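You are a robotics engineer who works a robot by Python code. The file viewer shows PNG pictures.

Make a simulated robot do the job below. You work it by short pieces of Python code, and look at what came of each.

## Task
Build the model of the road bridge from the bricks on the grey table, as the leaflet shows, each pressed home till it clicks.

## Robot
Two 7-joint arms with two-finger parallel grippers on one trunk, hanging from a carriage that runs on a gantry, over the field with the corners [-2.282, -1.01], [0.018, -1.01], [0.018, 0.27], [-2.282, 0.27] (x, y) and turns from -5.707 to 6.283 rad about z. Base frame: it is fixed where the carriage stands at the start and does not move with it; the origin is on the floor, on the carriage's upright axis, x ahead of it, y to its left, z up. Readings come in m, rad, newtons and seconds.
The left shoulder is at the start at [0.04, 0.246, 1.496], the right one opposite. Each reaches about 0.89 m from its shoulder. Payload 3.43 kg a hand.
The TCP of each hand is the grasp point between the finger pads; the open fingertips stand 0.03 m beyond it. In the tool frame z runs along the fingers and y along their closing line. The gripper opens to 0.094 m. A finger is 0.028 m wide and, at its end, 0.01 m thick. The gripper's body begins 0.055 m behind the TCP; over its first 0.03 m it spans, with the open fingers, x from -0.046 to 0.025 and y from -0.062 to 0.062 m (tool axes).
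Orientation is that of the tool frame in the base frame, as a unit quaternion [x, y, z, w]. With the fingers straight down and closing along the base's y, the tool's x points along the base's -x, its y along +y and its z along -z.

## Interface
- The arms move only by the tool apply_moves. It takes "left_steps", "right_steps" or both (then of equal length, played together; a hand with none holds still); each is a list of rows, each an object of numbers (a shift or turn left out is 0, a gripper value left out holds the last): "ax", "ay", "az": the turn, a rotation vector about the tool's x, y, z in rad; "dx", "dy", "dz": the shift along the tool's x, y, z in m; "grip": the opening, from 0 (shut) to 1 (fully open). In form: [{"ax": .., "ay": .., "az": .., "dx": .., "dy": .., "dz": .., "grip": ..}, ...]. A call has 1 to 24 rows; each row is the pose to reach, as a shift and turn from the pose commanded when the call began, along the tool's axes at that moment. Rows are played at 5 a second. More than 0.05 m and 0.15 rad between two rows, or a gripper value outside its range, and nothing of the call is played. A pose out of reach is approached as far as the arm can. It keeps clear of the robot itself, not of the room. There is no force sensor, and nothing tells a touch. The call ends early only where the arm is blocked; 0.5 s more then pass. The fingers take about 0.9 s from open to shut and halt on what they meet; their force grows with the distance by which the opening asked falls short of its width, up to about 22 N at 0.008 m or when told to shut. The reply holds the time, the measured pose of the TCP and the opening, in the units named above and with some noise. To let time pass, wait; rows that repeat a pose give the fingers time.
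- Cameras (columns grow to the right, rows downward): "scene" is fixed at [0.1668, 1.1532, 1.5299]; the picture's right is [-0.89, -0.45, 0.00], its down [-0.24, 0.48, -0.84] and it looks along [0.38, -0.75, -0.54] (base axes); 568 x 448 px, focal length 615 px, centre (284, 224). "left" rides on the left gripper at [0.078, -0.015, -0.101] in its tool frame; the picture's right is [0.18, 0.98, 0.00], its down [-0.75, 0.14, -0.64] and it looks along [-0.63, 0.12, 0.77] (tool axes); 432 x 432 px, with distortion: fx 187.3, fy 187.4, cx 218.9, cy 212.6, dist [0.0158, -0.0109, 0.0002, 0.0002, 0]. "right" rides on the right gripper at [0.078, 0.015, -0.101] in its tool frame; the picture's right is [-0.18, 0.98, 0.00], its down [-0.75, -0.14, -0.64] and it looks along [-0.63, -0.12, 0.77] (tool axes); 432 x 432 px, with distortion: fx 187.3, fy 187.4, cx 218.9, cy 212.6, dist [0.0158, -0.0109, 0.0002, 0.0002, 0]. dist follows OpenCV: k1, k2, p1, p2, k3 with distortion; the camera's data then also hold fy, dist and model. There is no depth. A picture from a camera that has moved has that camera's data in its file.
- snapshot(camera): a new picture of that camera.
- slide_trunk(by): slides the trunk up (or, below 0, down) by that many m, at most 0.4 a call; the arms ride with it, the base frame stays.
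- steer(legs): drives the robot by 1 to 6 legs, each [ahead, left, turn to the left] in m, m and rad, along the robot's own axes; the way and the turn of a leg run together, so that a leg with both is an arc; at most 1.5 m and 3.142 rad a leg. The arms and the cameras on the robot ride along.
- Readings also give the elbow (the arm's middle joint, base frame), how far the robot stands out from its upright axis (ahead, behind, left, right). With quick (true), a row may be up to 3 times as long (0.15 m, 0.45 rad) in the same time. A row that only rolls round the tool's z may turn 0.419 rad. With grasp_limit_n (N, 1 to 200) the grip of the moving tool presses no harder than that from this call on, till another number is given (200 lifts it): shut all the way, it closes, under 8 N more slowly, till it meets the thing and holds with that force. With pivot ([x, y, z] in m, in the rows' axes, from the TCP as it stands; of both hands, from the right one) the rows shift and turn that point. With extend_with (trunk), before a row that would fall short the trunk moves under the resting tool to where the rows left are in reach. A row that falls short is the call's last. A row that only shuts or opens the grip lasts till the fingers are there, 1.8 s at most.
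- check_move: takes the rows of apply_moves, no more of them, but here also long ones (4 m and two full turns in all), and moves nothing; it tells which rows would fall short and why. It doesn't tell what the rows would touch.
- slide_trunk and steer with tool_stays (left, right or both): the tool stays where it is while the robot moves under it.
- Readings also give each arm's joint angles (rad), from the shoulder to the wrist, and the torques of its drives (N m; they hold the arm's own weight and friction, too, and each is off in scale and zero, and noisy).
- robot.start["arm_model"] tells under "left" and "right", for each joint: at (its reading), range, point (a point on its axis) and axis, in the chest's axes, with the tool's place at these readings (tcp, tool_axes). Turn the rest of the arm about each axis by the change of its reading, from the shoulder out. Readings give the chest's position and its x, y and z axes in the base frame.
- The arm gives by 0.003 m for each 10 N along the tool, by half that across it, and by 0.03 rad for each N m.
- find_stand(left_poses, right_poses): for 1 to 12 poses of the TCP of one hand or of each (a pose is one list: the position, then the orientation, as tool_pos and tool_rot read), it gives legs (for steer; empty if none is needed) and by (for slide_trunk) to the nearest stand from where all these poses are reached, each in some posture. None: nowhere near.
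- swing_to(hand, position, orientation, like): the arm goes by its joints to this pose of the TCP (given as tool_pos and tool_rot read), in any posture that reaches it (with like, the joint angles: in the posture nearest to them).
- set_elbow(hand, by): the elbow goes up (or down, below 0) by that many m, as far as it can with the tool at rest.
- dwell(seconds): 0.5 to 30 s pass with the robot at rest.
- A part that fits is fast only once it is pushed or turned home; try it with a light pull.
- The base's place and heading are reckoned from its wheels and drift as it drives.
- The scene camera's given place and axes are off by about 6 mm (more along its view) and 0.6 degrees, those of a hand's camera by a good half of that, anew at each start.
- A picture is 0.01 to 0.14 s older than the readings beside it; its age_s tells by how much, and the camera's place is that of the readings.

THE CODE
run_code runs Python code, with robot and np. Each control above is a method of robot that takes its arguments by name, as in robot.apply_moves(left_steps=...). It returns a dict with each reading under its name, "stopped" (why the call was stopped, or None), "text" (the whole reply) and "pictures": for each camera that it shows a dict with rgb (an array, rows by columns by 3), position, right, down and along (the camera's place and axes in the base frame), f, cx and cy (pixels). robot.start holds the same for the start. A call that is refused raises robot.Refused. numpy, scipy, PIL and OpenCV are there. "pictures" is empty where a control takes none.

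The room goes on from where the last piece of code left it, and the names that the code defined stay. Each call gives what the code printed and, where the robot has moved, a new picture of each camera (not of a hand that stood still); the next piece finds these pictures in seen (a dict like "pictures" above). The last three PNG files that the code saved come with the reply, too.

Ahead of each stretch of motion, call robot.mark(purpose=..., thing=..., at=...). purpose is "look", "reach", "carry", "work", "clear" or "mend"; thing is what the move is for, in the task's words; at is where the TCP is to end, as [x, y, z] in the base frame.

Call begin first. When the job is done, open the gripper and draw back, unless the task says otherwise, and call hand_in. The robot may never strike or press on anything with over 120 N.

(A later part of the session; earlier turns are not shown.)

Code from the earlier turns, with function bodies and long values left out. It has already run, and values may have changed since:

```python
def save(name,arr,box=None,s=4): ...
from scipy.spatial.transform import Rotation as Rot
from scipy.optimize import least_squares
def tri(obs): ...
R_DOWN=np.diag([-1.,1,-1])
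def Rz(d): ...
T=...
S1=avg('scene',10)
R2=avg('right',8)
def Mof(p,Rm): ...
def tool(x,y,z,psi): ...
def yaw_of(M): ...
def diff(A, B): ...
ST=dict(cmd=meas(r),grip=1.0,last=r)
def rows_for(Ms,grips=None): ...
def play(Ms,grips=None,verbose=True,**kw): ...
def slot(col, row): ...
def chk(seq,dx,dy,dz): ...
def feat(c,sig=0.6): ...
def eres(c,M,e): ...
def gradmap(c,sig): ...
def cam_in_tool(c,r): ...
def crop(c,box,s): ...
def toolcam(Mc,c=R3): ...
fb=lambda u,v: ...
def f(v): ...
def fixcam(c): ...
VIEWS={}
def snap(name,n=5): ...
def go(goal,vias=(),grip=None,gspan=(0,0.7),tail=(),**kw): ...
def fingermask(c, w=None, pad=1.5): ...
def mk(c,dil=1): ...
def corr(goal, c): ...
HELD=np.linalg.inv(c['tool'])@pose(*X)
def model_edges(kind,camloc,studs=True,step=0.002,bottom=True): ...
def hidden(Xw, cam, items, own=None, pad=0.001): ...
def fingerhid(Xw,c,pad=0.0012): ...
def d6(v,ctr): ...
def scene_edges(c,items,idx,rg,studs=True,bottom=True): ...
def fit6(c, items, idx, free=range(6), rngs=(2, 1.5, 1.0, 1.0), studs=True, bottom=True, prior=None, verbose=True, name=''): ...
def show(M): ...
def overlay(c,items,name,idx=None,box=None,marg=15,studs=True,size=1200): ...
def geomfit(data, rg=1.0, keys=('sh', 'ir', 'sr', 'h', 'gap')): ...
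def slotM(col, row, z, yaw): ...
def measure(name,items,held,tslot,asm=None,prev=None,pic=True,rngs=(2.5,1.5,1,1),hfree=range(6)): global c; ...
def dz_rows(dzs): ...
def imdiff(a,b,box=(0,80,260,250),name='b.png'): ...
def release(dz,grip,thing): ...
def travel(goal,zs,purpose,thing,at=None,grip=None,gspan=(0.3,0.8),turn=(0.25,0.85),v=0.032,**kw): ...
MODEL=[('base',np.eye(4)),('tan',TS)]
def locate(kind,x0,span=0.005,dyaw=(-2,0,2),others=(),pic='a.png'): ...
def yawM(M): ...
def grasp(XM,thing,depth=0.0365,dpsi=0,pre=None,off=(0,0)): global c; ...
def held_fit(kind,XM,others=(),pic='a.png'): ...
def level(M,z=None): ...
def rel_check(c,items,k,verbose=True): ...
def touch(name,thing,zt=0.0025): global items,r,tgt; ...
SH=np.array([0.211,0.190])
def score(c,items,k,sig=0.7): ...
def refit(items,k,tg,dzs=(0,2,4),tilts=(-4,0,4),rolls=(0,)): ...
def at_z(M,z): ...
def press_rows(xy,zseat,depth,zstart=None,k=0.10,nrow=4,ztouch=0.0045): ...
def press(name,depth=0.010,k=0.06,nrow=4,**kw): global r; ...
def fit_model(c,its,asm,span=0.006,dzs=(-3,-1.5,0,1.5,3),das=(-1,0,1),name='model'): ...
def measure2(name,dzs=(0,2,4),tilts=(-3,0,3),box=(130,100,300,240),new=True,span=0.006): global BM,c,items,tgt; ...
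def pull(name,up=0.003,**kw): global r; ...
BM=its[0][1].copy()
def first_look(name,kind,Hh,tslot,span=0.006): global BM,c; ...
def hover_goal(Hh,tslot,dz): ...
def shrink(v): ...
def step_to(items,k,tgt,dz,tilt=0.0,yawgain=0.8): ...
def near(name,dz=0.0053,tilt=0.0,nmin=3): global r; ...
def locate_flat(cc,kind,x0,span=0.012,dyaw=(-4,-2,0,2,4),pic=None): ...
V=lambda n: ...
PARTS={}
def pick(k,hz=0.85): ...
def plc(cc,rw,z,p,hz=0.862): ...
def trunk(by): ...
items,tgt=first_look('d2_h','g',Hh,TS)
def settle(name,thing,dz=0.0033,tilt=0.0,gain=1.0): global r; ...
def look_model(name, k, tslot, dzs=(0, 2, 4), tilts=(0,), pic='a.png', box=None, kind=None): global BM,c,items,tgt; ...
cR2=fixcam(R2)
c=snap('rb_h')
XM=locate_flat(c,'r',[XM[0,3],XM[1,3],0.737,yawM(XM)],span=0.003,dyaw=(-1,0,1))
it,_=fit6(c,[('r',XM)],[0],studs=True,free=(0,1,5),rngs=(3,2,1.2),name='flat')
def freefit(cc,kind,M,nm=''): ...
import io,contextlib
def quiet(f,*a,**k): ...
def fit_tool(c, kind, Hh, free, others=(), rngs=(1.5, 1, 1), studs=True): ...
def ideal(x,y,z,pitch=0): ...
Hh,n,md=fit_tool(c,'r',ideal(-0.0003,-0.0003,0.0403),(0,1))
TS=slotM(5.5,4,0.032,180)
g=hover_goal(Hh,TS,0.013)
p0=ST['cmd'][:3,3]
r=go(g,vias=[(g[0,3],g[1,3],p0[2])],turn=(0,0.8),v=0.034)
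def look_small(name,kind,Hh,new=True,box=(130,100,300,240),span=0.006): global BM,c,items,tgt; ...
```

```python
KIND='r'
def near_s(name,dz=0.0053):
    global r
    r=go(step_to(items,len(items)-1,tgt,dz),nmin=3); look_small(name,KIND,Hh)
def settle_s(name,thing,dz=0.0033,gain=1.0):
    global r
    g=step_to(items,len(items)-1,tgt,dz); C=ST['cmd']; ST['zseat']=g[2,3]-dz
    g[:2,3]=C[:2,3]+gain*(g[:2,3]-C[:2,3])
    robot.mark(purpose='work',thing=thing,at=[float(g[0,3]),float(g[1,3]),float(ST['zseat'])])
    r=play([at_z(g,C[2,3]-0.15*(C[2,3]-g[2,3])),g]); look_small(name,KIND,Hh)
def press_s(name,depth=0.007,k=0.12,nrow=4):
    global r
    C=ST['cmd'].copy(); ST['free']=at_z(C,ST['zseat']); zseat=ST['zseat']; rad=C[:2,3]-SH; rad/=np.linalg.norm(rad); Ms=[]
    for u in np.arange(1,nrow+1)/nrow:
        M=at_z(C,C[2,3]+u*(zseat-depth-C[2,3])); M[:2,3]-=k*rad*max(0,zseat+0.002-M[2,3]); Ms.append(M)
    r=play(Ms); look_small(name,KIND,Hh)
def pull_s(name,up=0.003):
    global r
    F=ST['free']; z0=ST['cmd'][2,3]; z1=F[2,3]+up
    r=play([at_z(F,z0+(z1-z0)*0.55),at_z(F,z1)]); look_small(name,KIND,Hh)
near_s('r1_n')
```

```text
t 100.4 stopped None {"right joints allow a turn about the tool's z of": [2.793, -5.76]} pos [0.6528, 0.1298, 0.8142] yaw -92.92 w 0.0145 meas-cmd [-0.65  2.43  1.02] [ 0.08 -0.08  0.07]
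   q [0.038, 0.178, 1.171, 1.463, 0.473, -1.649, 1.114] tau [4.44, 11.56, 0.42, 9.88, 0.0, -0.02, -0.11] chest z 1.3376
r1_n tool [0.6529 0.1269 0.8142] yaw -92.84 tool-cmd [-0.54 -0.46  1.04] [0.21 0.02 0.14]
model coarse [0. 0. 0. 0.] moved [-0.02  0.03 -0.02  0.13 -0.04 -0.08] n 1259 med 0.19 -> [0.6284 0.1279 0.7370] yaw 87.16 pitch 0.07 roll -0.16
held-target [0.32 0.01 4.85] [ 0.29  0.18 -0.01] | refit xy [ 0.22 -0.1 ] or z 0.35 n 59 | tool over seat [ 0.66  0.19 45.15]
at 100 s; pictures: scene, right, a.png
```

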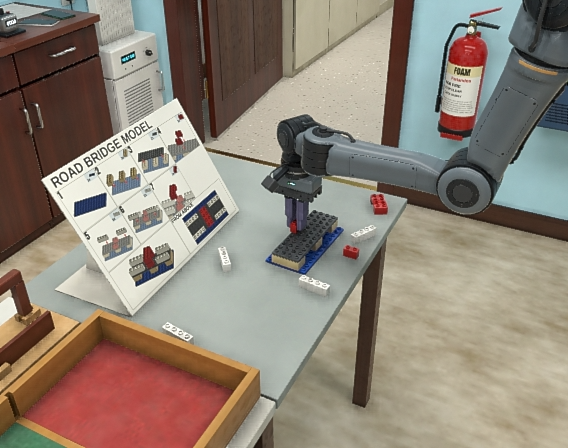

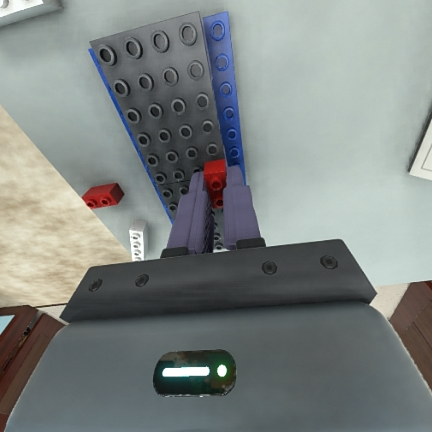

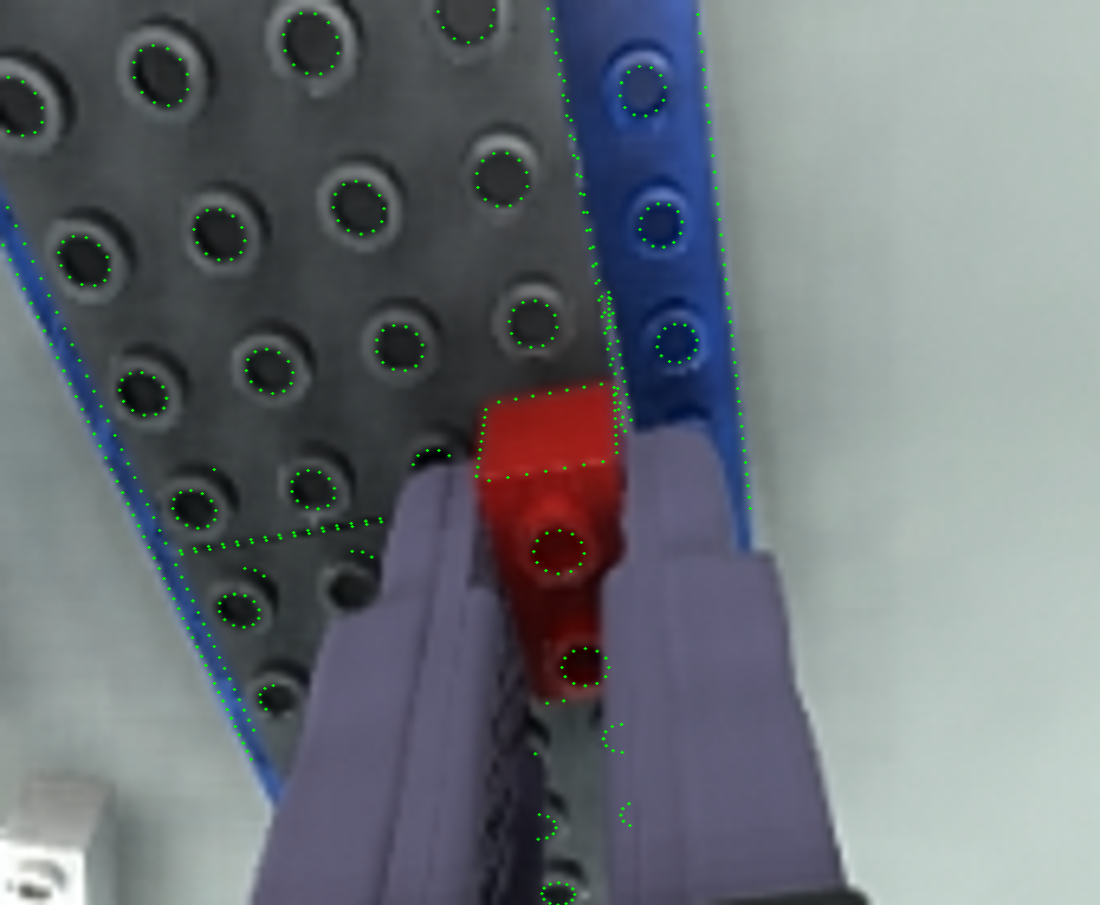

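```python
def press_from_near(name,thing,depth=0.007,k=0.12,gain=0.6,look=True):
    global r
    n=len(items)-1; dp,dr=diff(tgt,items[n][1]); C=ST['cmd'].copy(); C[:2,3]+=gain*dp[:2]/1000
    zseat=ST['zseat']=C[2,3]+dp[2]/1000; ST['free']=at_z(C,zseat); rad=C[:2,3]-SH; rad/=np.linalg.norm(rad)
    robot.mark(purpose='work',thing=thing,at=ST['free'][:3,3].tolist())
    Ms=[]
    for z in [zseat+0.0035]+list(np.linspace(zseat+0.0035,zseat-depth,5)[1:]):
        M=at_z(C,z); M[:2,3]-=k*rad*max(0,zseat+0.002-z); Ms.append(M)
    r=play(Ms)
    if look: look_small(name,KIND,Hh)
press_from_near('r1_p','red 1x2 brick')
```

```text
t 101.5 stopped None {"right joints allow a turn about the tool's z of": [2.793, -5.76]} pos [0.6539, 0.1266, 0.8091] yaw -92.92 w 0.0145 meas-cmd [ 1.71 -0.92  7.77] [ 0.   -0.    0.07]
   q [0.044, 0.176, 1.175, 1.447, 0.471, -1.634, 1.112] tau [2.56, 8.3, 0.57, 4.48, -0.04, 0.88, -0.11] chest z 1.3381
r1_p tool [0.6532 0.1279 0.81  ] yaw -92.85 tool-cmd [0.99 0.36 8.7 ] [0.13 0.03 0.13]
model coarse [0. 1. 0. 0.] moved [-0.    0.    0.03  0.1  -0.03 -0.08] n 1219 med 0.19 -> [0.6289 0.1290 0.7378] yaw 87.26 pitch 0.03 roll -0.17
held-target [ 0.07 -0.27 -0.14] [ 0.17  0.2  -0.11] | refit xy [ 0.13 -0.15] or z 0.25 n 57 | tool over seat [ 4.100e-01 -3.000e-02  4.016e+01]
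at 102 s; pictures: scene, right, a.png
```

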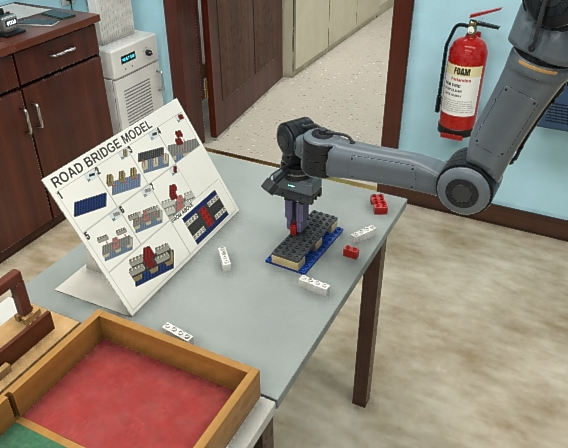

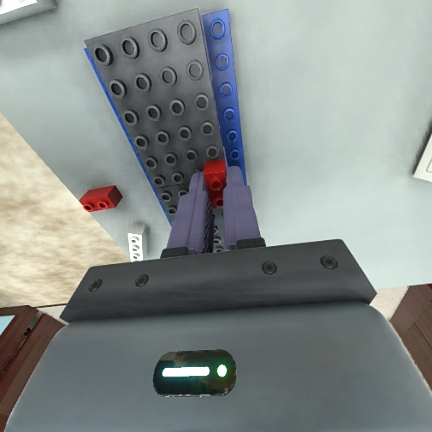

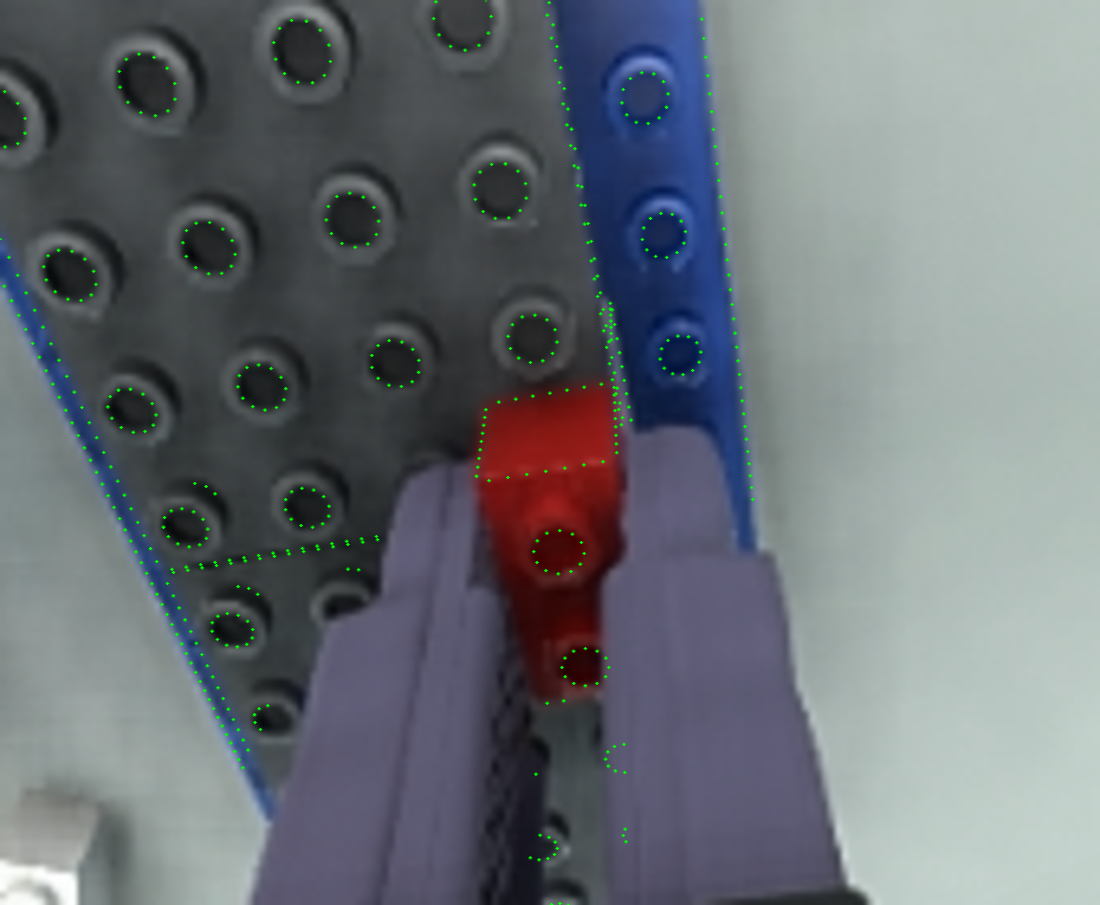

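```python
pull_s('r1_f',up=0.0025)
```

```text
t 102.5 stopped None {"right joints allow a turn about the tool's z of": [2.793, -5.76]} pos [0.6553, 0.1272, 0.8115] yaw -92.92 w 0.0145 meas-cmd [ 2.04 -0.17  0.67] [ 0.08 -0.08  0.07]
   q [0.04, 0.175, 1.173, 1.457, 0.475, -1.641, 1.11] tau [4.99, 12.99, 0.48, 10.03, -0.01, -0.07, -0.11] chest z 1.3378
r1_f tool [0.6521 0.1281 0.8118] yaw -92.85 tool-cmd [-1.11  0.69  0.94] [ 0.23 -0.07  0.13]
model coarse [-1.  0.  3.  0.] moved [-0.02  0.03  0.01  0.15 -0.05 -0.1 ] n 1216 med 0.20 -> [0.6281 0.1294 0.7395] yaw 87.18 pitch -0.15 roll -0.40
held-target [ 0.01 -0.28 -0.23] [ 0.11  0.34 -0.03] | refit xy [ 0.14 -0.07] or z 0.26 n 56 | tool over seat [ 0.28 -0.12 40.08]
at 103 s; pictures: scene, a.png
```

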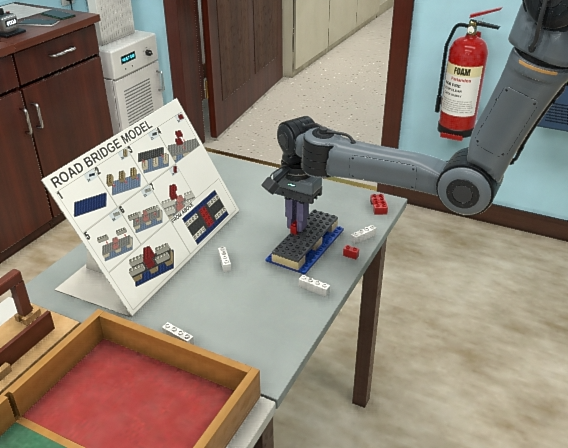

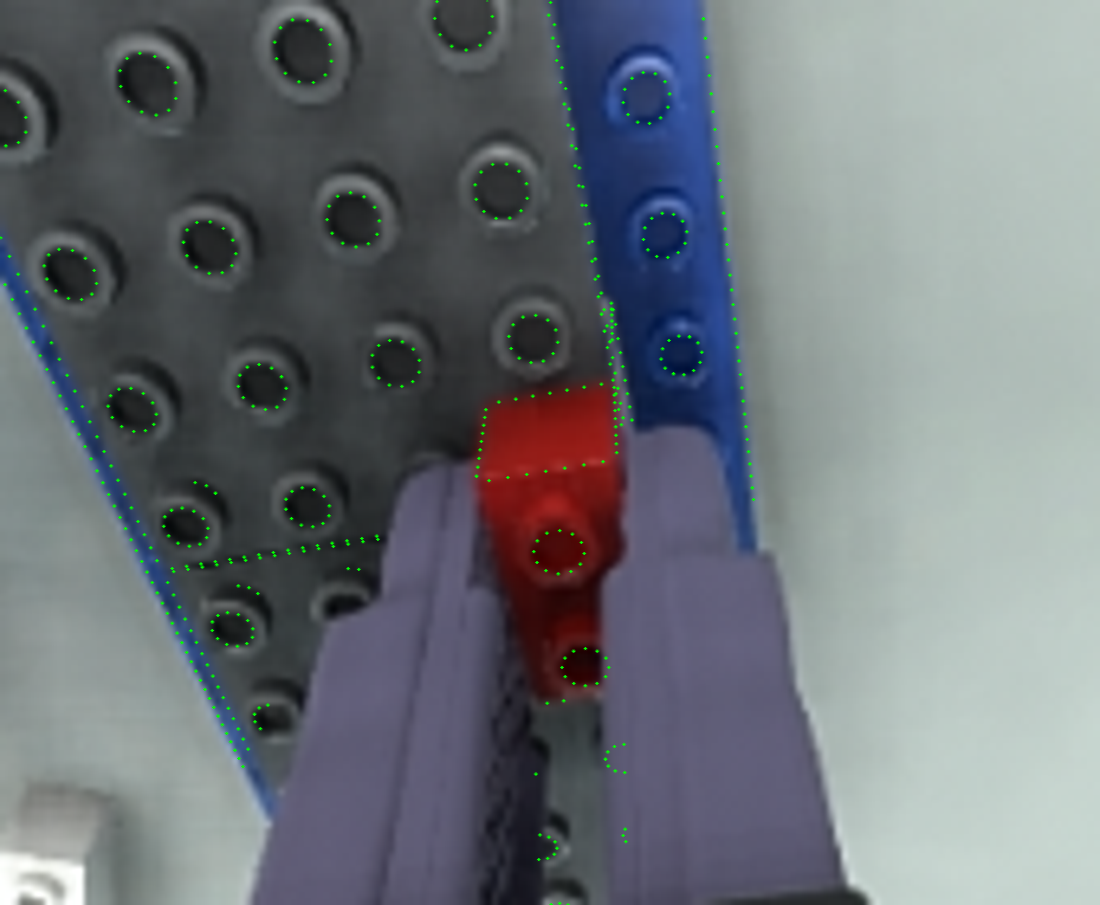

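```python
MODEL.append(('r',TS))
r=release(-0.003,0.31,'red 1x2 brick')
x,y,z,p=T['ra']; C=ST['cmd']; sx,sy=slot(5.5,1)
for psi in (p,p-180):
  for zt in (0.865,0.855):
    mid=(psi-93)/2
    seq=[at_z(C,zt),tool((x+C[0,3])/2,y,zt,mid),tool(x,y,zt,psi),tool(x,y,0.775,psi),tool(x,y,zt,psi),tool((x+sx)/2,y,zt,mid),tool(sx,sy,zt,-93),tool(sx,sy,0.80,-93)]
    print(round(psi),zt,robot.check_move(right_steps=rows_for(seq))['text'][:200])
```

```text
t 103.2 stopped None {"right joints allow a turn about the tool's z of": [2.793, -5.76]} pos [0.6536, 0.1263, 0.8092] yaw -92.92 w 0.0296 meas-cmd [ 0.34 -1.07  1.37] [ 0.08 -0.08  0.07]
   q [0.044, 0.175, 1.176, 1.449, 0.473, -1.632, 1.108] tau [5.06, 12.3, 0.74, 9.42, -0.06, -0.06, -0.14] chest z 1.3379
-3 0.865 right hand would fall short: row 3, 5, 6, 7 (row 3: the arm would meet the robot's body; short by 0.026 m and 0.332 rad; another posture of the arm reaches the last pose; with extend_with the robot lo
-3 0.855 right hand would fall short: row 3, 5, 6 (row 3: the arm would meet the robot's body; short by 0.02 m and 0.262 rad; another posture of the arm reaches the last pose; with extend_with the robot looks 
-183 0.865 every row is in reach
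-183 0.855 every row is in reach
at 103 s; pictures: scene, right
```

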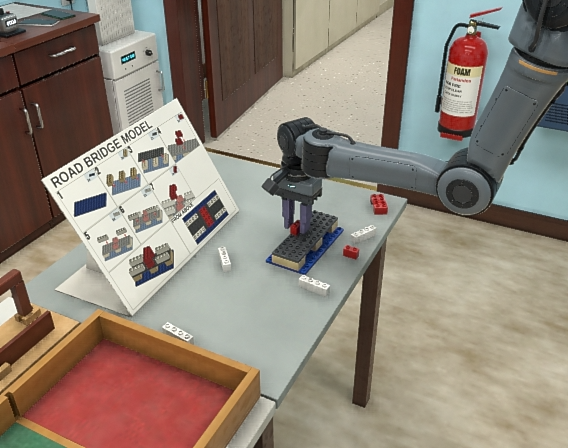

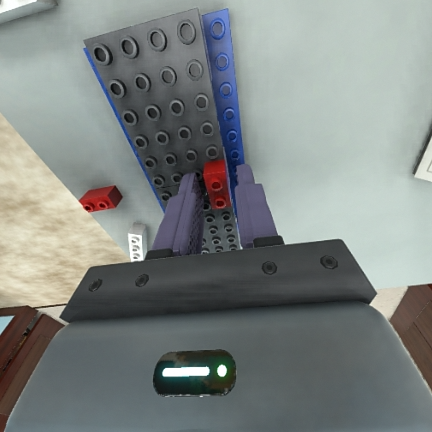

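```python
r=travel(tool(x,y,0.812,p-180),0.862,'reach','red 1x2 brick',at=[x,y,0.777],grip=0.35,turn=(0.28,0.95),v=0.024)
c=snap('ra_h')
XM=locate_flat(c,'r',[x,y,0.737,p-180],span=0.005,dyaw=(-4,-2,0,2,4),pic='a.png')
its=fit_model(c,[(k,level(BM,0.737)@M) for k,M in MODEL],list(range(len(MODEL)))); overlay(c,its,'b.png',box=(0,0,432,260))
```

```text
t 107.5 stopped None {"right joints allow a turn about the tool's z of": [0.873, -6.283]} pos [0.526, 0.1208, 0.813] yaw 177.71 w 0.0325 meas-cmd [-0.14  0.59  1.  ] [0.12 0.11 0.24]
   q [-0.197, -0.049, 0.993, 1.792, 1.094, -1.731, 2.248] tau [0.78, 7.25, 1.54, 9.31, -0.05, -0.02, -0.07] chest z 1.3383
ra_h tool [0.525  0.1209 0.813 ] yaw 177.61 tool-cmd [-1.13  0.73  0.96] [0.28 0.05 0.14]
r moved [-0.63  0.21  0.    0.    0.    0.15] n 92 med 0.13 -> [0.5245 0.1214 0.7370] yaw 177.61 pitch 0.00 roll 0.00
model coarse [-1.  1.  0.  0.] moved [-0.    0.07  0.05 -0.12  0.05  0.02] n 1227 med 0.22 -> [0.6275 0.1304 0.7375] yaw 87.22 pitch 0.10 roll 0.08
at 107 s; pictures: scene, right, a.png, b.png
```

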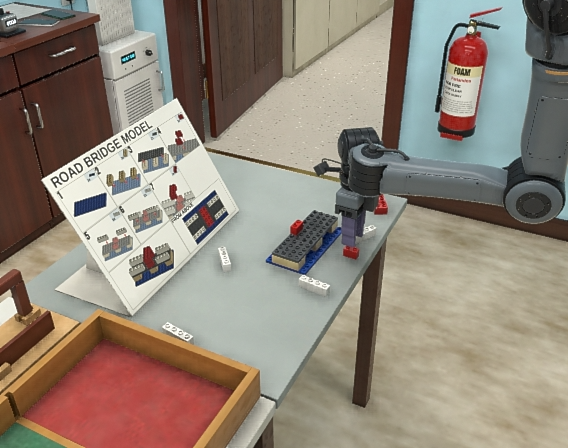

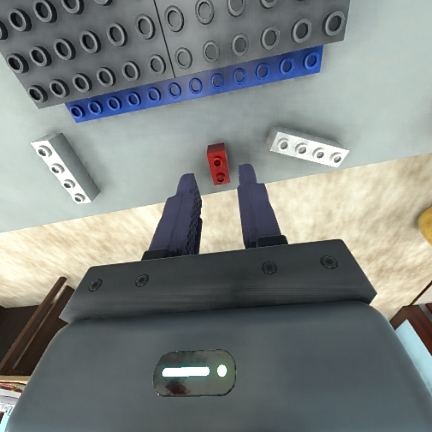

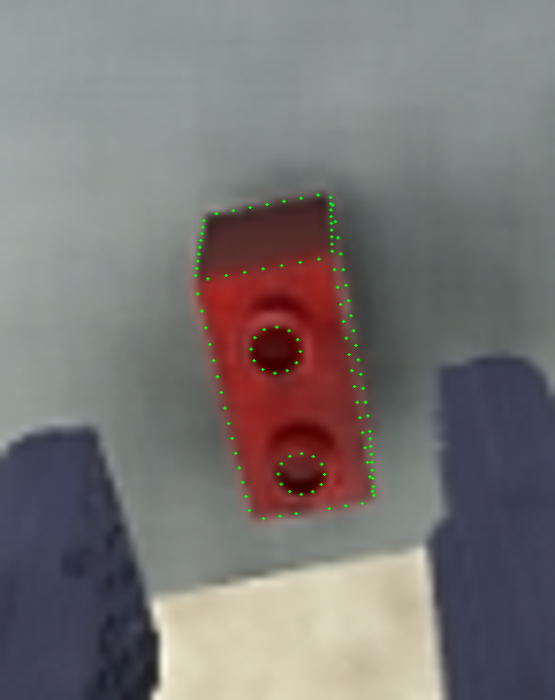

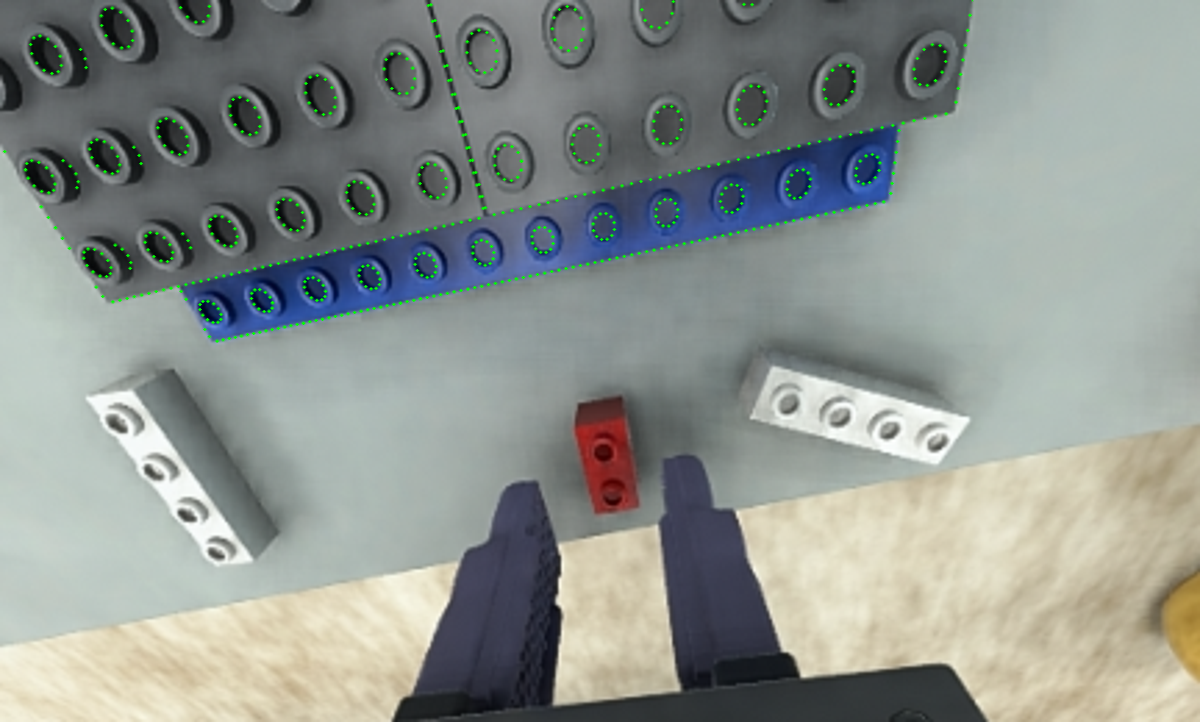

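```python
XM[2,3]=its[0][1][2,3]
r=grasp(XM,'red 1x2 brick',depth=0.0402,pre=0.30)
assert 0.013<r['right_width']<0.017
def table_z():
    its=quiet(fit_model,c,[(k,level(BM,0.737)@M) for k,M in MODEL],list(range(len(MODEL)))); B=its[0][1]; print('model',show(B)); return its
its=table_z(); zt=its[0][1][2,3]
print([quiet(freefit,c,'w',PARTS[k])[2,3].round(4) for k in ('w1','w2')])
Hh,n,md=fit_tool(c,'r',ideal(0,-0.0003,c['tool'][2,3]-zt),(0,1),rngs=(3,2,1,1)); print(Hh[:3,3].round(4),n,md)
Hh[1,3]=-0.0003
overlay(c,[('r',c['tool']@Hh)],'b.png',marg=25,size=600)
TS=slotM(5.5,1,0.032,180)
g=hover_goal(Hh,TS,0.013)
r=travel(g,0.86,'carry','red 1x2 brick',at=g[:3,3]-[0,0,0.013],turn=(0.1,0.75),v=0.024)
look_small('r2_h','r',Hh,box=(100,40,330,260))
```

```text
t 109.3 stopped None {"right joints allow a turn about the tool's z of": [1.222, -6.283]} pos [0.5259, 0.1209, 0.7769] yaw 177.48 w 0.0146 meas-cmd [0.26 0.22 0.17] [ 0.28 -0.07  0.01]
   q [-0.049, -0.099, 1.136, 1.684, 1.065, -1.573, 2.126] tau [2.54, 6.47, 0.36, 9.13, -0.03, -0.04, -0.1] chest z 1.3383
g_50 tool [0.5248 0.1225 0.7781] yaw 177.34 tool-cmd [-0.86  1.87  1.41] [ 0.26 -0.06 -0.13]
model [0.6269 0.1313 0.7384] yaw 87.15 pitch 0.13 roll 0.06
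[np.float64(0.7379), np.float64(0.739)]
[-0.0008 -0.0004  0.0398] 46 0.1420480126254227
t 113.6 stopped None {"right joints allow a turn about the tool's z of": [2.443, -5.411]} pos [0.6048, 0.1313, 0.8215] yaw -92.75 w 0.0145 meas-cmd [ 0.31 -0.11 -0.28] [ 0.32 -0.17  0.07]
   q [-0.035, 0.045, 1.161, 1.658, 0.476, -1.696, 1.127] tau [3.77, 9.42, 0.95, 9.47, 0.01, 0.02, -0.11] chest z 1.3384
r2_h tool [0.6045 0.1319 0.8221] yaw -92.73 tool-cmd [0.04 0.54 0.37] [ 0.53 -0.13  0.09]
model coarse [0.  0.  1.5 0. ] moved [ 0.02 -0.01 -0.11  0.12  0.02  0.02] n 1469 med 0.20 -> [0.6284 0.1296 0.7374] yaw 87.15 pitch -0.01 roll 0.11
held-target [-0.23  0.75 12.88] [ 0.52 -0.23  0.12] | refit xy [ 0.22 -0.18] or z 0.24 n 48 | tool over seat [2.000e-02 1.170e+00 5.266e+01]
at 114 s; pictures: scene, right, b.png, a.png
```

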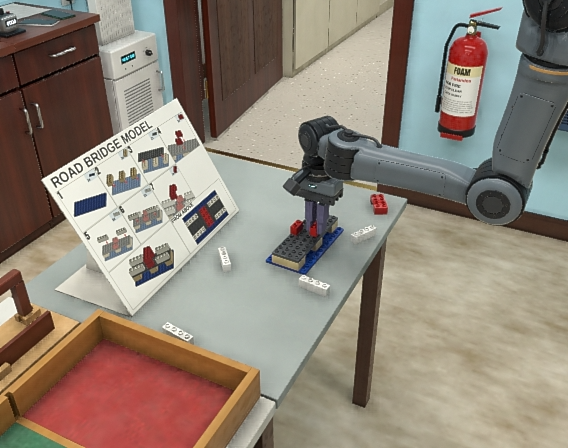

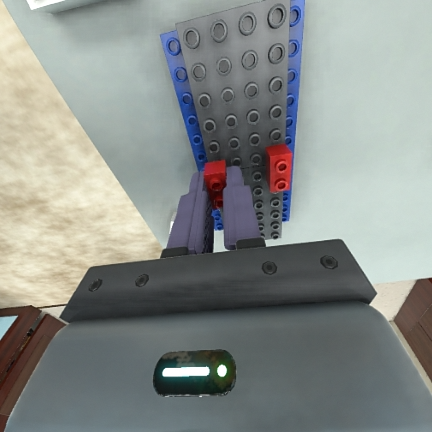

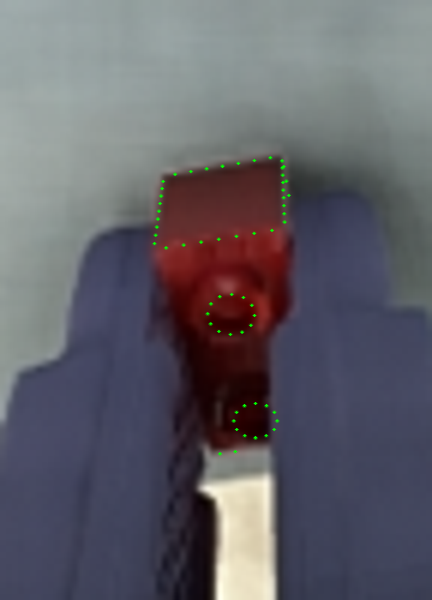

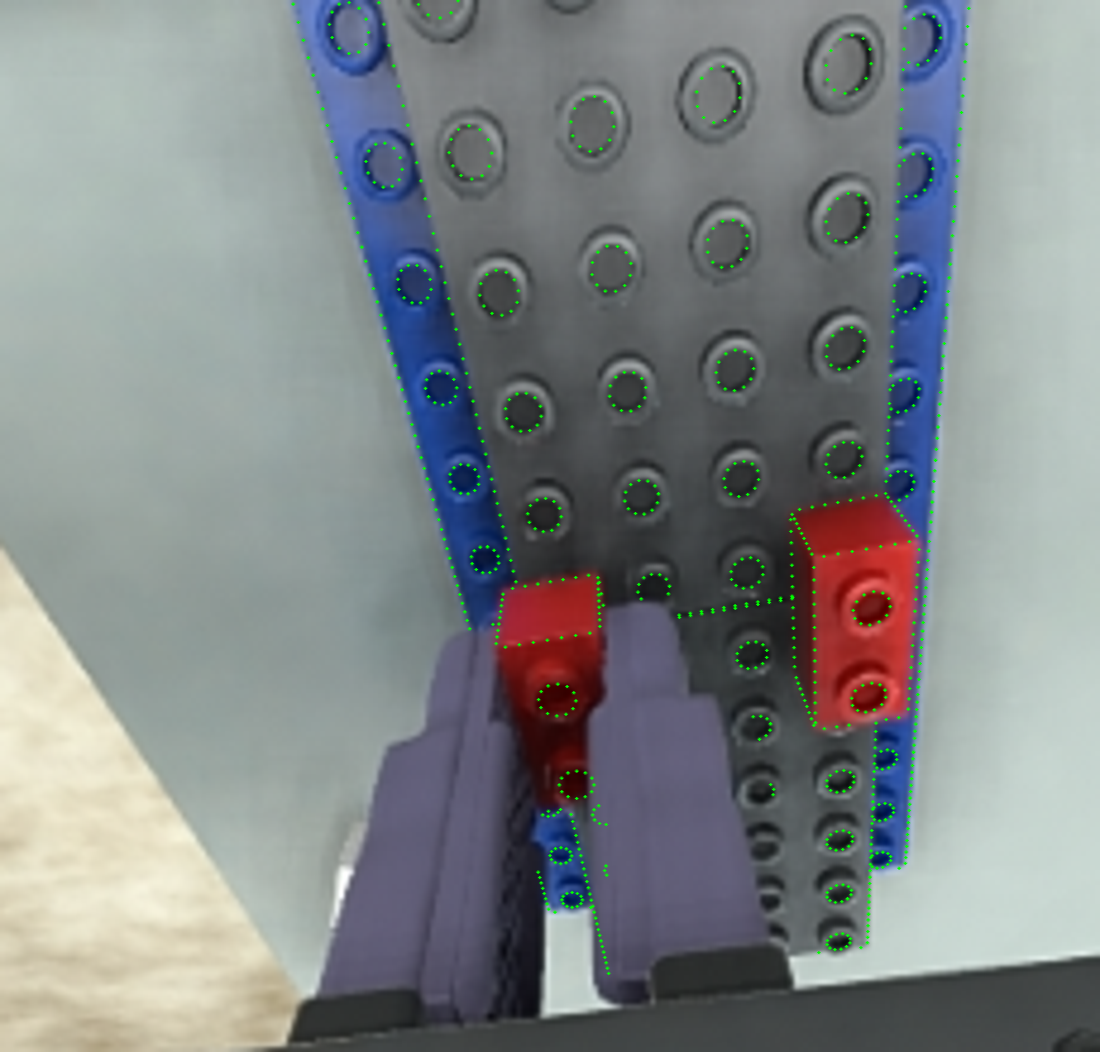

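```python
Hh[0,3]+=0.0002
items[-1]=('r',c['tool']@Hh)
near_s('r2_n',dz=0.005)
```

```text
t 114.5 stopped None {"right joints allow a turn about the tool's z of": [2.618, -5.411]} pos [0.6035, 0.1318, 0.8149] yaw -92.75 w 0.0145 meas-cmd [-1.15  1.07  1.  ] [ 0.32 -0.17  0.16]
   q [-0.026, 0.042, 1.168, 1.641, 0.475, -1.676, 1.121] tau [3.64, 9.99, 0.59, 9.58, -0.02, -0.01, -0.07] chest z 1.3384
r2_n tool [0.6036 0.1322 0.8145] yaw -92.85 tool-cmd [-1.05  1.45  0.58] [ 0.42 -0.21  0.06]
model coarse [0. 0. 0. 0.] moved [ 0.01 -0.02 -0.05  0.09  0.    0.01] n 1413 med 0.20 -> [0.6282 0.1296 0.7372] yaw 87.05 pitch 0.14 roll -0.00
held-target [-0.8   0.97  5.48] [ 0.56 -0.21  0.1 ] | refit xy [0.07 0.05] or z 0.09 n 57 | tool over seat [-0.61  1.28 45.26]
at 115 s; pictures: scene, right, a.png
```

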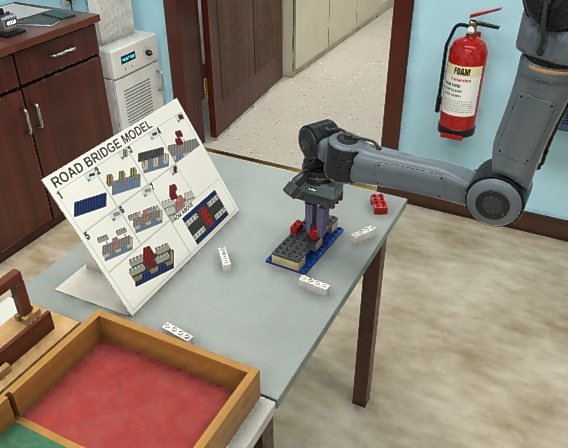

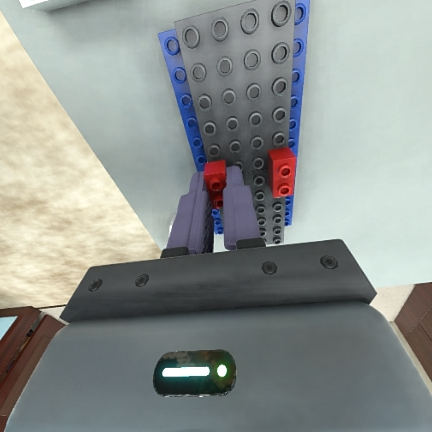

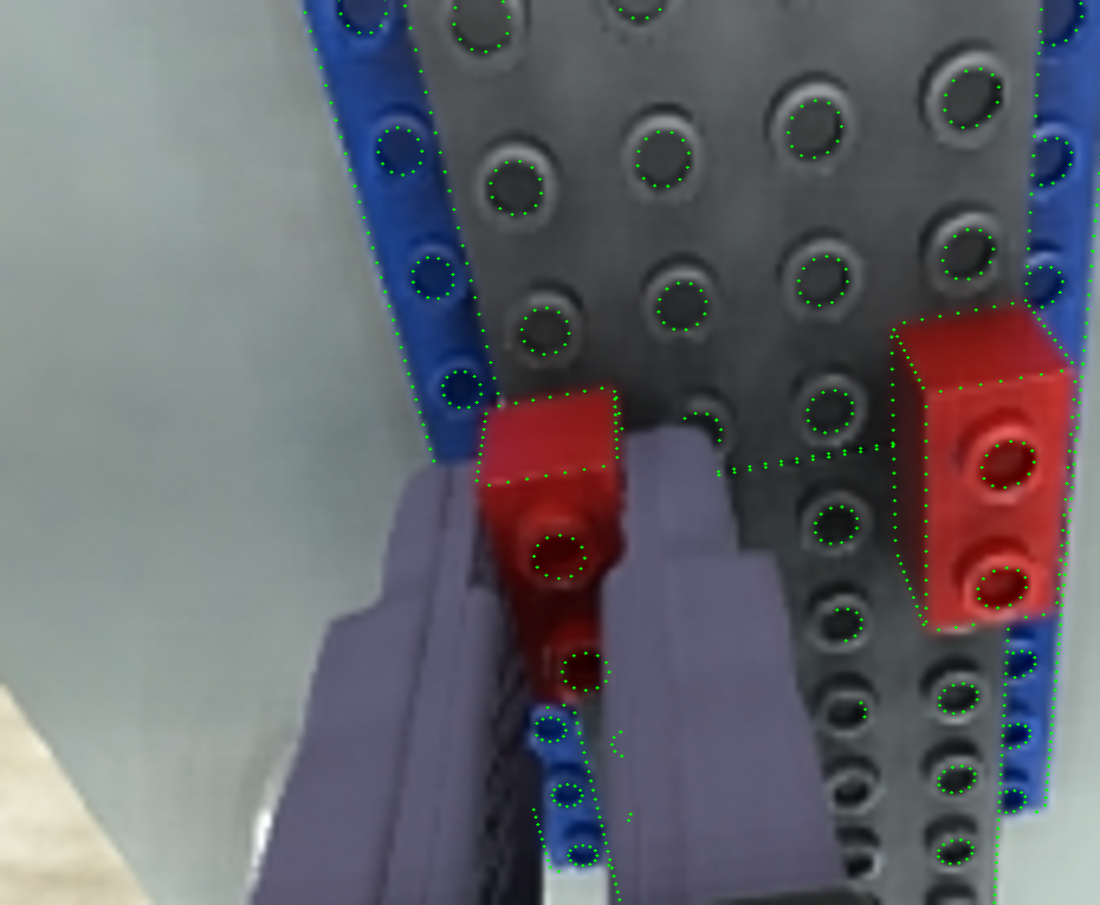

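```python
settle_s('r2_t','red 1x2 brick',dz=0.0035,gain=1.1)
```

```text
t 115.1 stopped None {"right joints allow a turn about the tool's z of": [2.618, -5.585]} pos [0.6057, 0.1306, 0.8142] yaw -92.75 w 0.0145 meas-cmd [0.42 0.64 2.28] [ 0.32 -0.17  0.24]
   q [-0.024, 0.044, 1.173, 1.634, 0.473, -1.672, 1.117] tau [3.71, 9.9, 0.78, 9.7, -0.07, 0.01, -0.12] chest z 1.3384
r2_t tool [0.6042 0.1303 0.8137] yaw -92.84 tool-cmd [-1.09  0.3   1.82] [ 0.52 -0.19  0.16]
model coarse [ 0. -1.  0.  0.] moved [ 0.   -0.02 -0.01  0.07 -0.01  0.03] n 1388 med 0.20 -> [0.6280 0.1292 0.7375] yaw 87.09 pitch 0.05 roll -0.03
held-target [-0.02 -0.38  4.46] [ 0.58 -0.17  0.07] | refit xy [ 0.05 -0.16] or z 0.06 n 48 | tool over seat [ 0.18 -0.14 44.24]
at 115 s; pictures: scene, a.png
```

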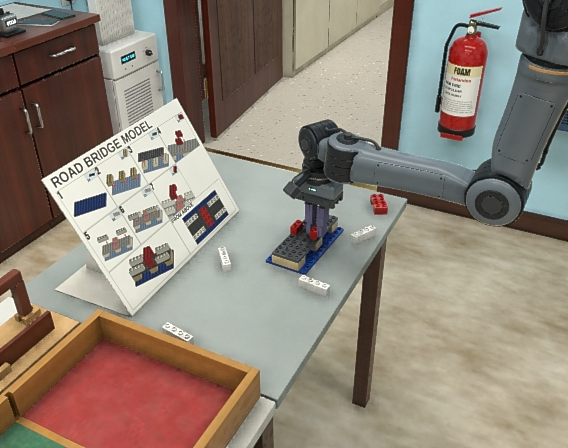

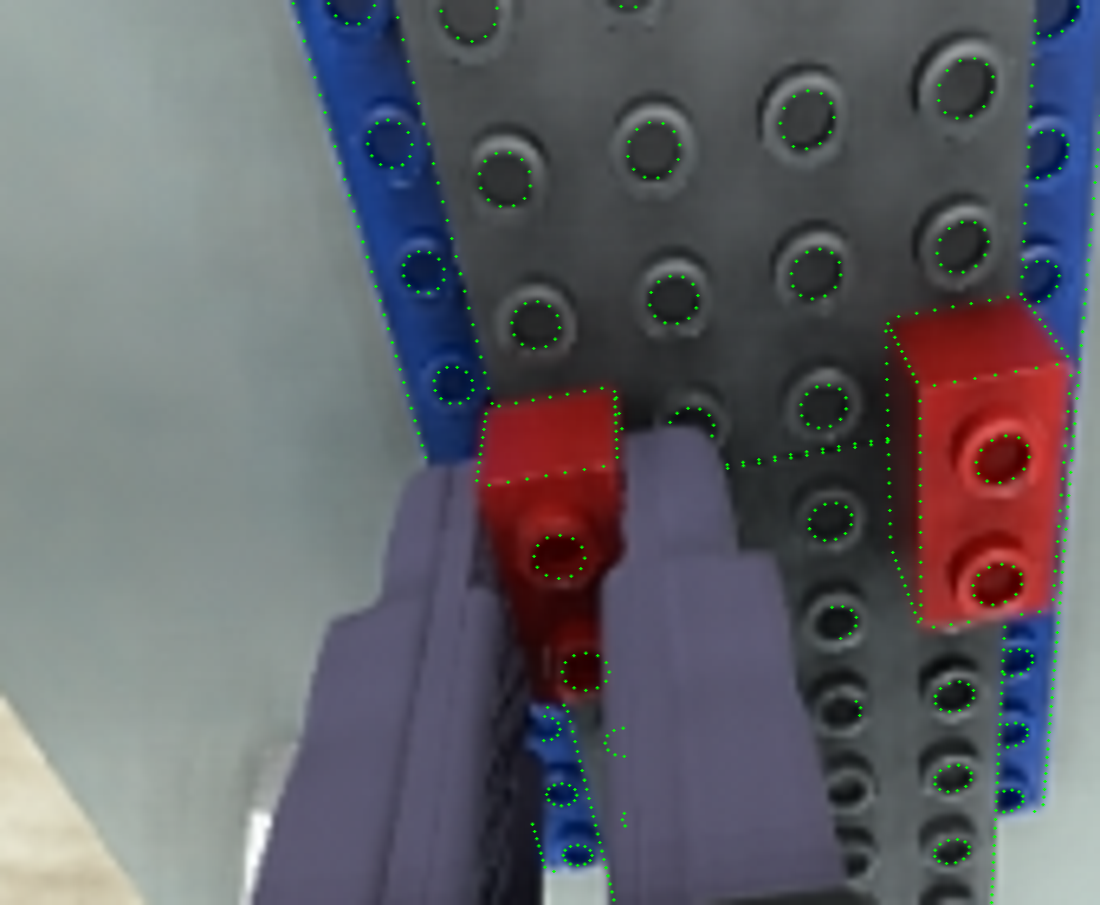

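```python
press_from_near('r2_p','red 1x2 brick',gain=0.5)
```

```text
t 116.4 stopped None {"right joints allow a turn about the tool's z of": [2.618, -5.585]} pos [0.6062, 0.1311, 0.8089] yaw -92.59 w 0.0145 meas-cmd [1.97 0.79 8.44] [ 0.08 -0.08  0.4 ]
   q [-0.024, 0.044, 1.166, 1.618, 0.478, -1.656, 1.121] tau [2.16, 5.23, 0.6, 2.9, -0.09, 1.24, -0.12] chest z 1.338
r2_p tool [0.6045 0.1304 0.8093] yaw -92.95 tool-cmd [0.25 0.04 8.83] [-0.01 -0.09  0.05]
model coarse [0.  0.  1.5 0. ] moved [-0.01 -0.05 -0.04  0.08 -0.    0.  ] n 1353 med 0.20 -> [0.6280 0.1287 0.7380] yaw 87.07 pitch 0.19 roll 0.12
held-target [ 0.09 -0.29 -0.52] [ 0.17 -0.22 -0.02] | refit xy [-0.04 -0.21] or z -0.08 n 48 | tool over seat [ 0.35  0.32 39.25]
at 116 s; pictures: scene, right, a.png
```

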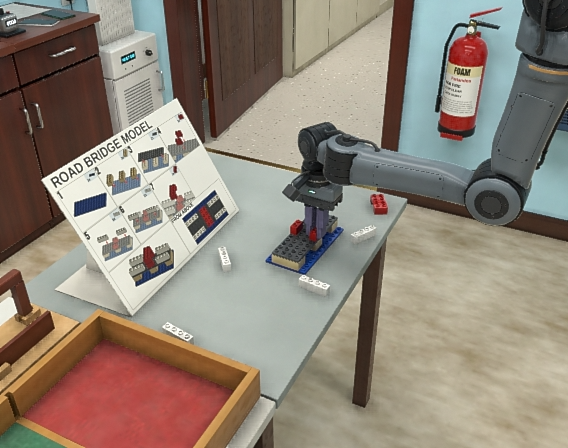

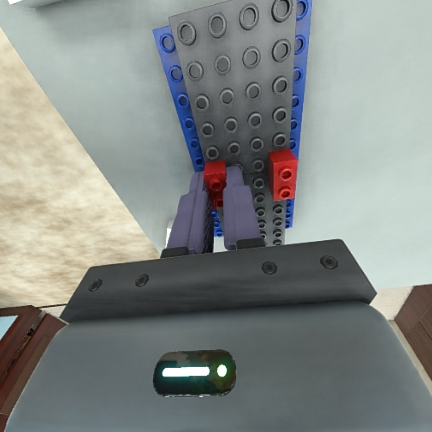

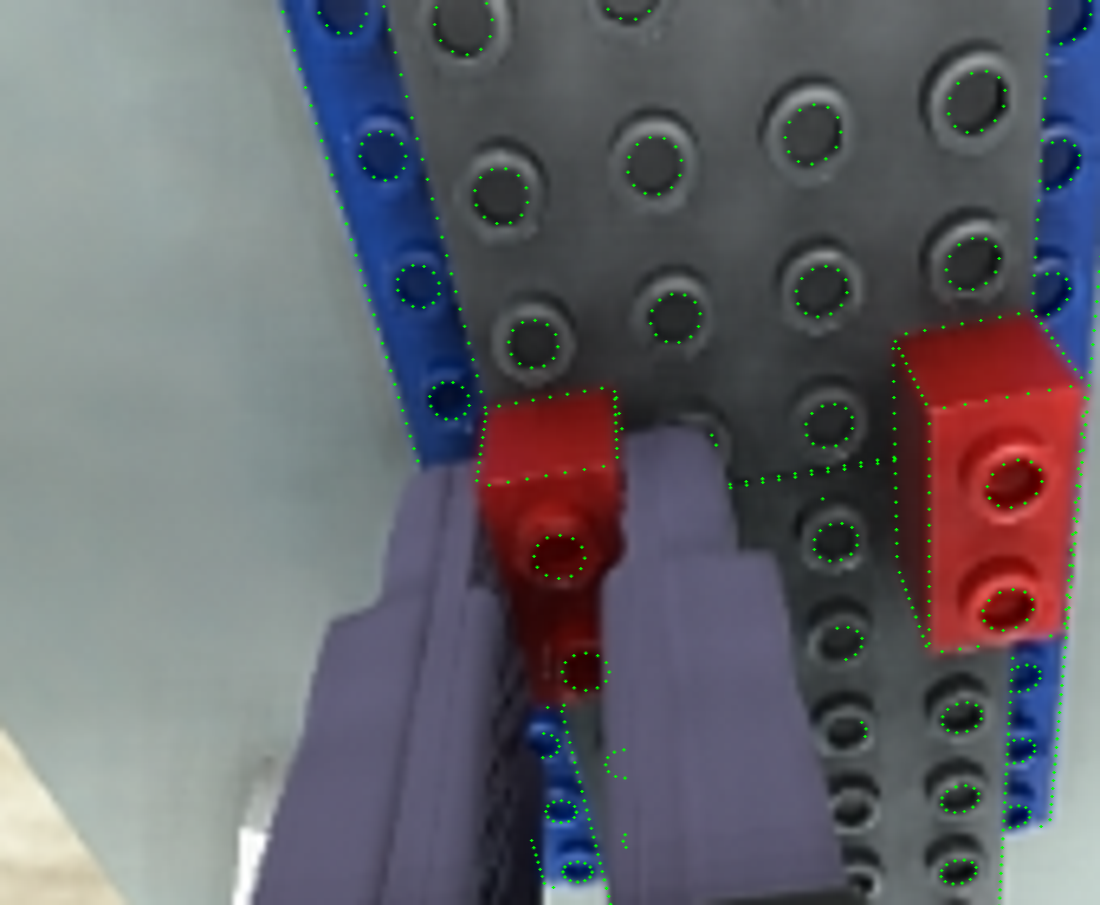

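```python
pull_s('r2_f',up=0.0022)
```

```text
t 117.3 stopped None {"right joints allow a turn about the tool's z of": [2.618, -5.585]} pos [0.6058, 0.1312, 0.8105] yaw -92.92 w 0.0145 meas-cmd [0.51 1.05 0.84] [ 0.16 -0.17  0.08]
   q [-0.024, 0.044, 1.168, 1.625, 0.478, -1.663, 1.119] tau [3.23, 9.95, 0.61, 9.68, 0.0, -0.03, -0.1] chest z 1.3375
r2_f tool [0.6036 0.1309 0.8096] yaw -92.97 tool-cmd [-1.69  0.72 -0.05] [ 0.28 -0.07  0.03]
model coarse [-1.   1.   1.5  0. ] moved [ 0.01 -0.04 -0.05  0.09  0.01 -0.01] n 1371 med 0.20 -> [0.6266 0.1296 0.7378] yaw 86.92 pitch -0.14 roll 1.04
held-target [ 0.11 -0.31 -0.41] [ 0.08 -1.1   0.1 ] | refit xy [-0.05 -0.18] or z -0.04 n 48 | tool over seat [ 0.4   0.1  39.37]
at 117 s; pictures: scene, a.png
```

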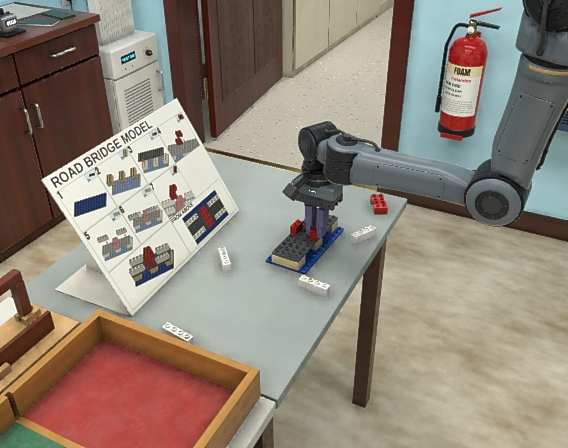

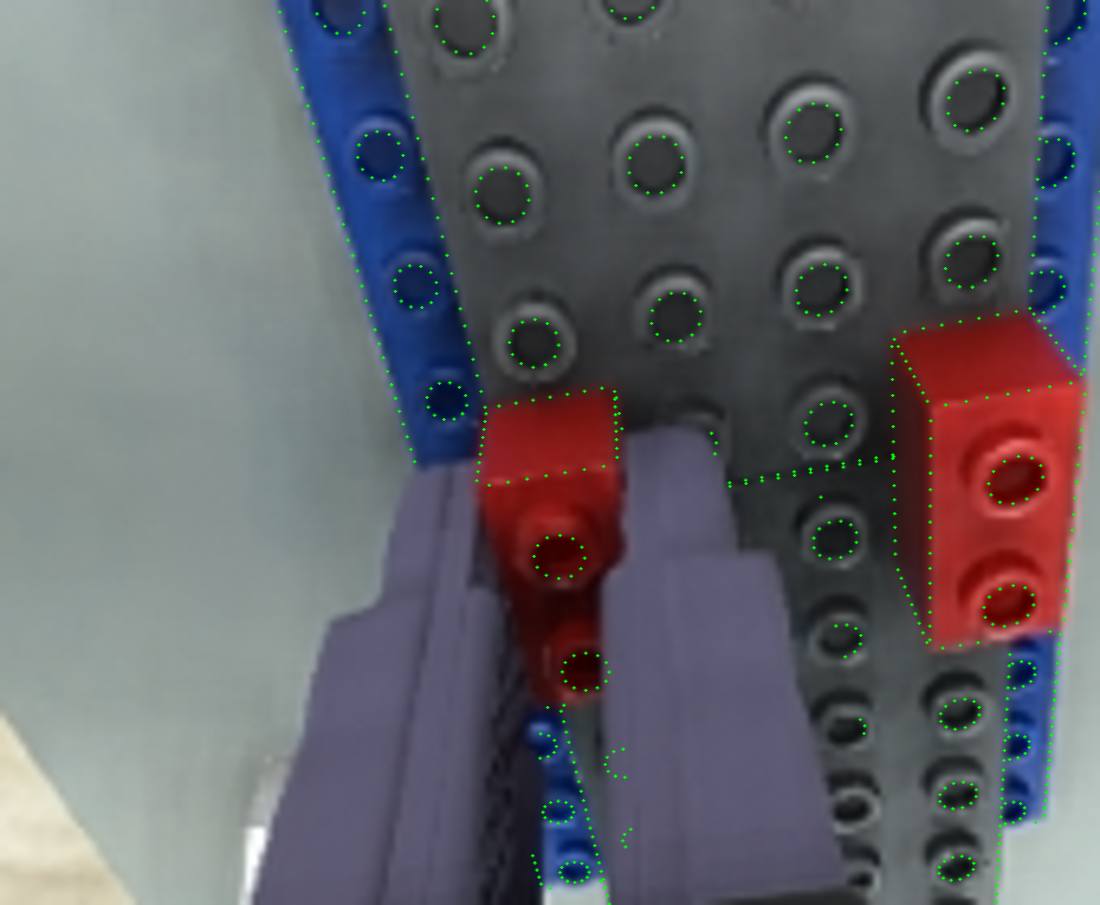

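```python
MODEL.append(('r',TS))
r=release(-0.002,0.31,'red 1x2 brick')
save('a.png',R2['rgb'],(180,90,290,200),8); save('b.png',VIEWS['s4']['rgb'],(180,150,290,260),8)
print(tri([(S1,np.array([1035/4-.5,240+521/4-.5])),(cR2,np.array([234,124.]))]))
x,y,z,p=T['w4']; C=ST['cmd']; sx,sy=slot(9.5,4)
seq=[at_z(C,0.862),tool(x,y,0.862,p),tool(x,y,0.774,p),tool(x,y,0.862,p),tool(sx,sy,0.862,-93),tool(sx,sy,0.80,-93)]
print(robot.check_move(right_steps=rows_for(seq))['text'][:200])
```

```text
t 118.0 stopped None {"right joints allow a turn about the tool's z of": [2.618, -5.585]} pos [0.6051, 0.1302, 0.8092] yaw -92.92 w 0.0293 meas-cmd [-0.19  0.05  1.54] [ 0.24 -0.25  0.08]
   q [-0.021, 0.044, 1.171, 1.618, 0.476, -1.658, 1.115] tau [4.01, 9.8, 0.97, 9.49, -0.08, -0.08, -0.15] chest z 1.3377
(array([0.51270285, 0.5448057 , 0.80137565]), [array([2.8, 0.7]), array([-1.7,  2.9])])
every row is in reach
at 118 s; pictures: scene, right, a.png, b.png
```

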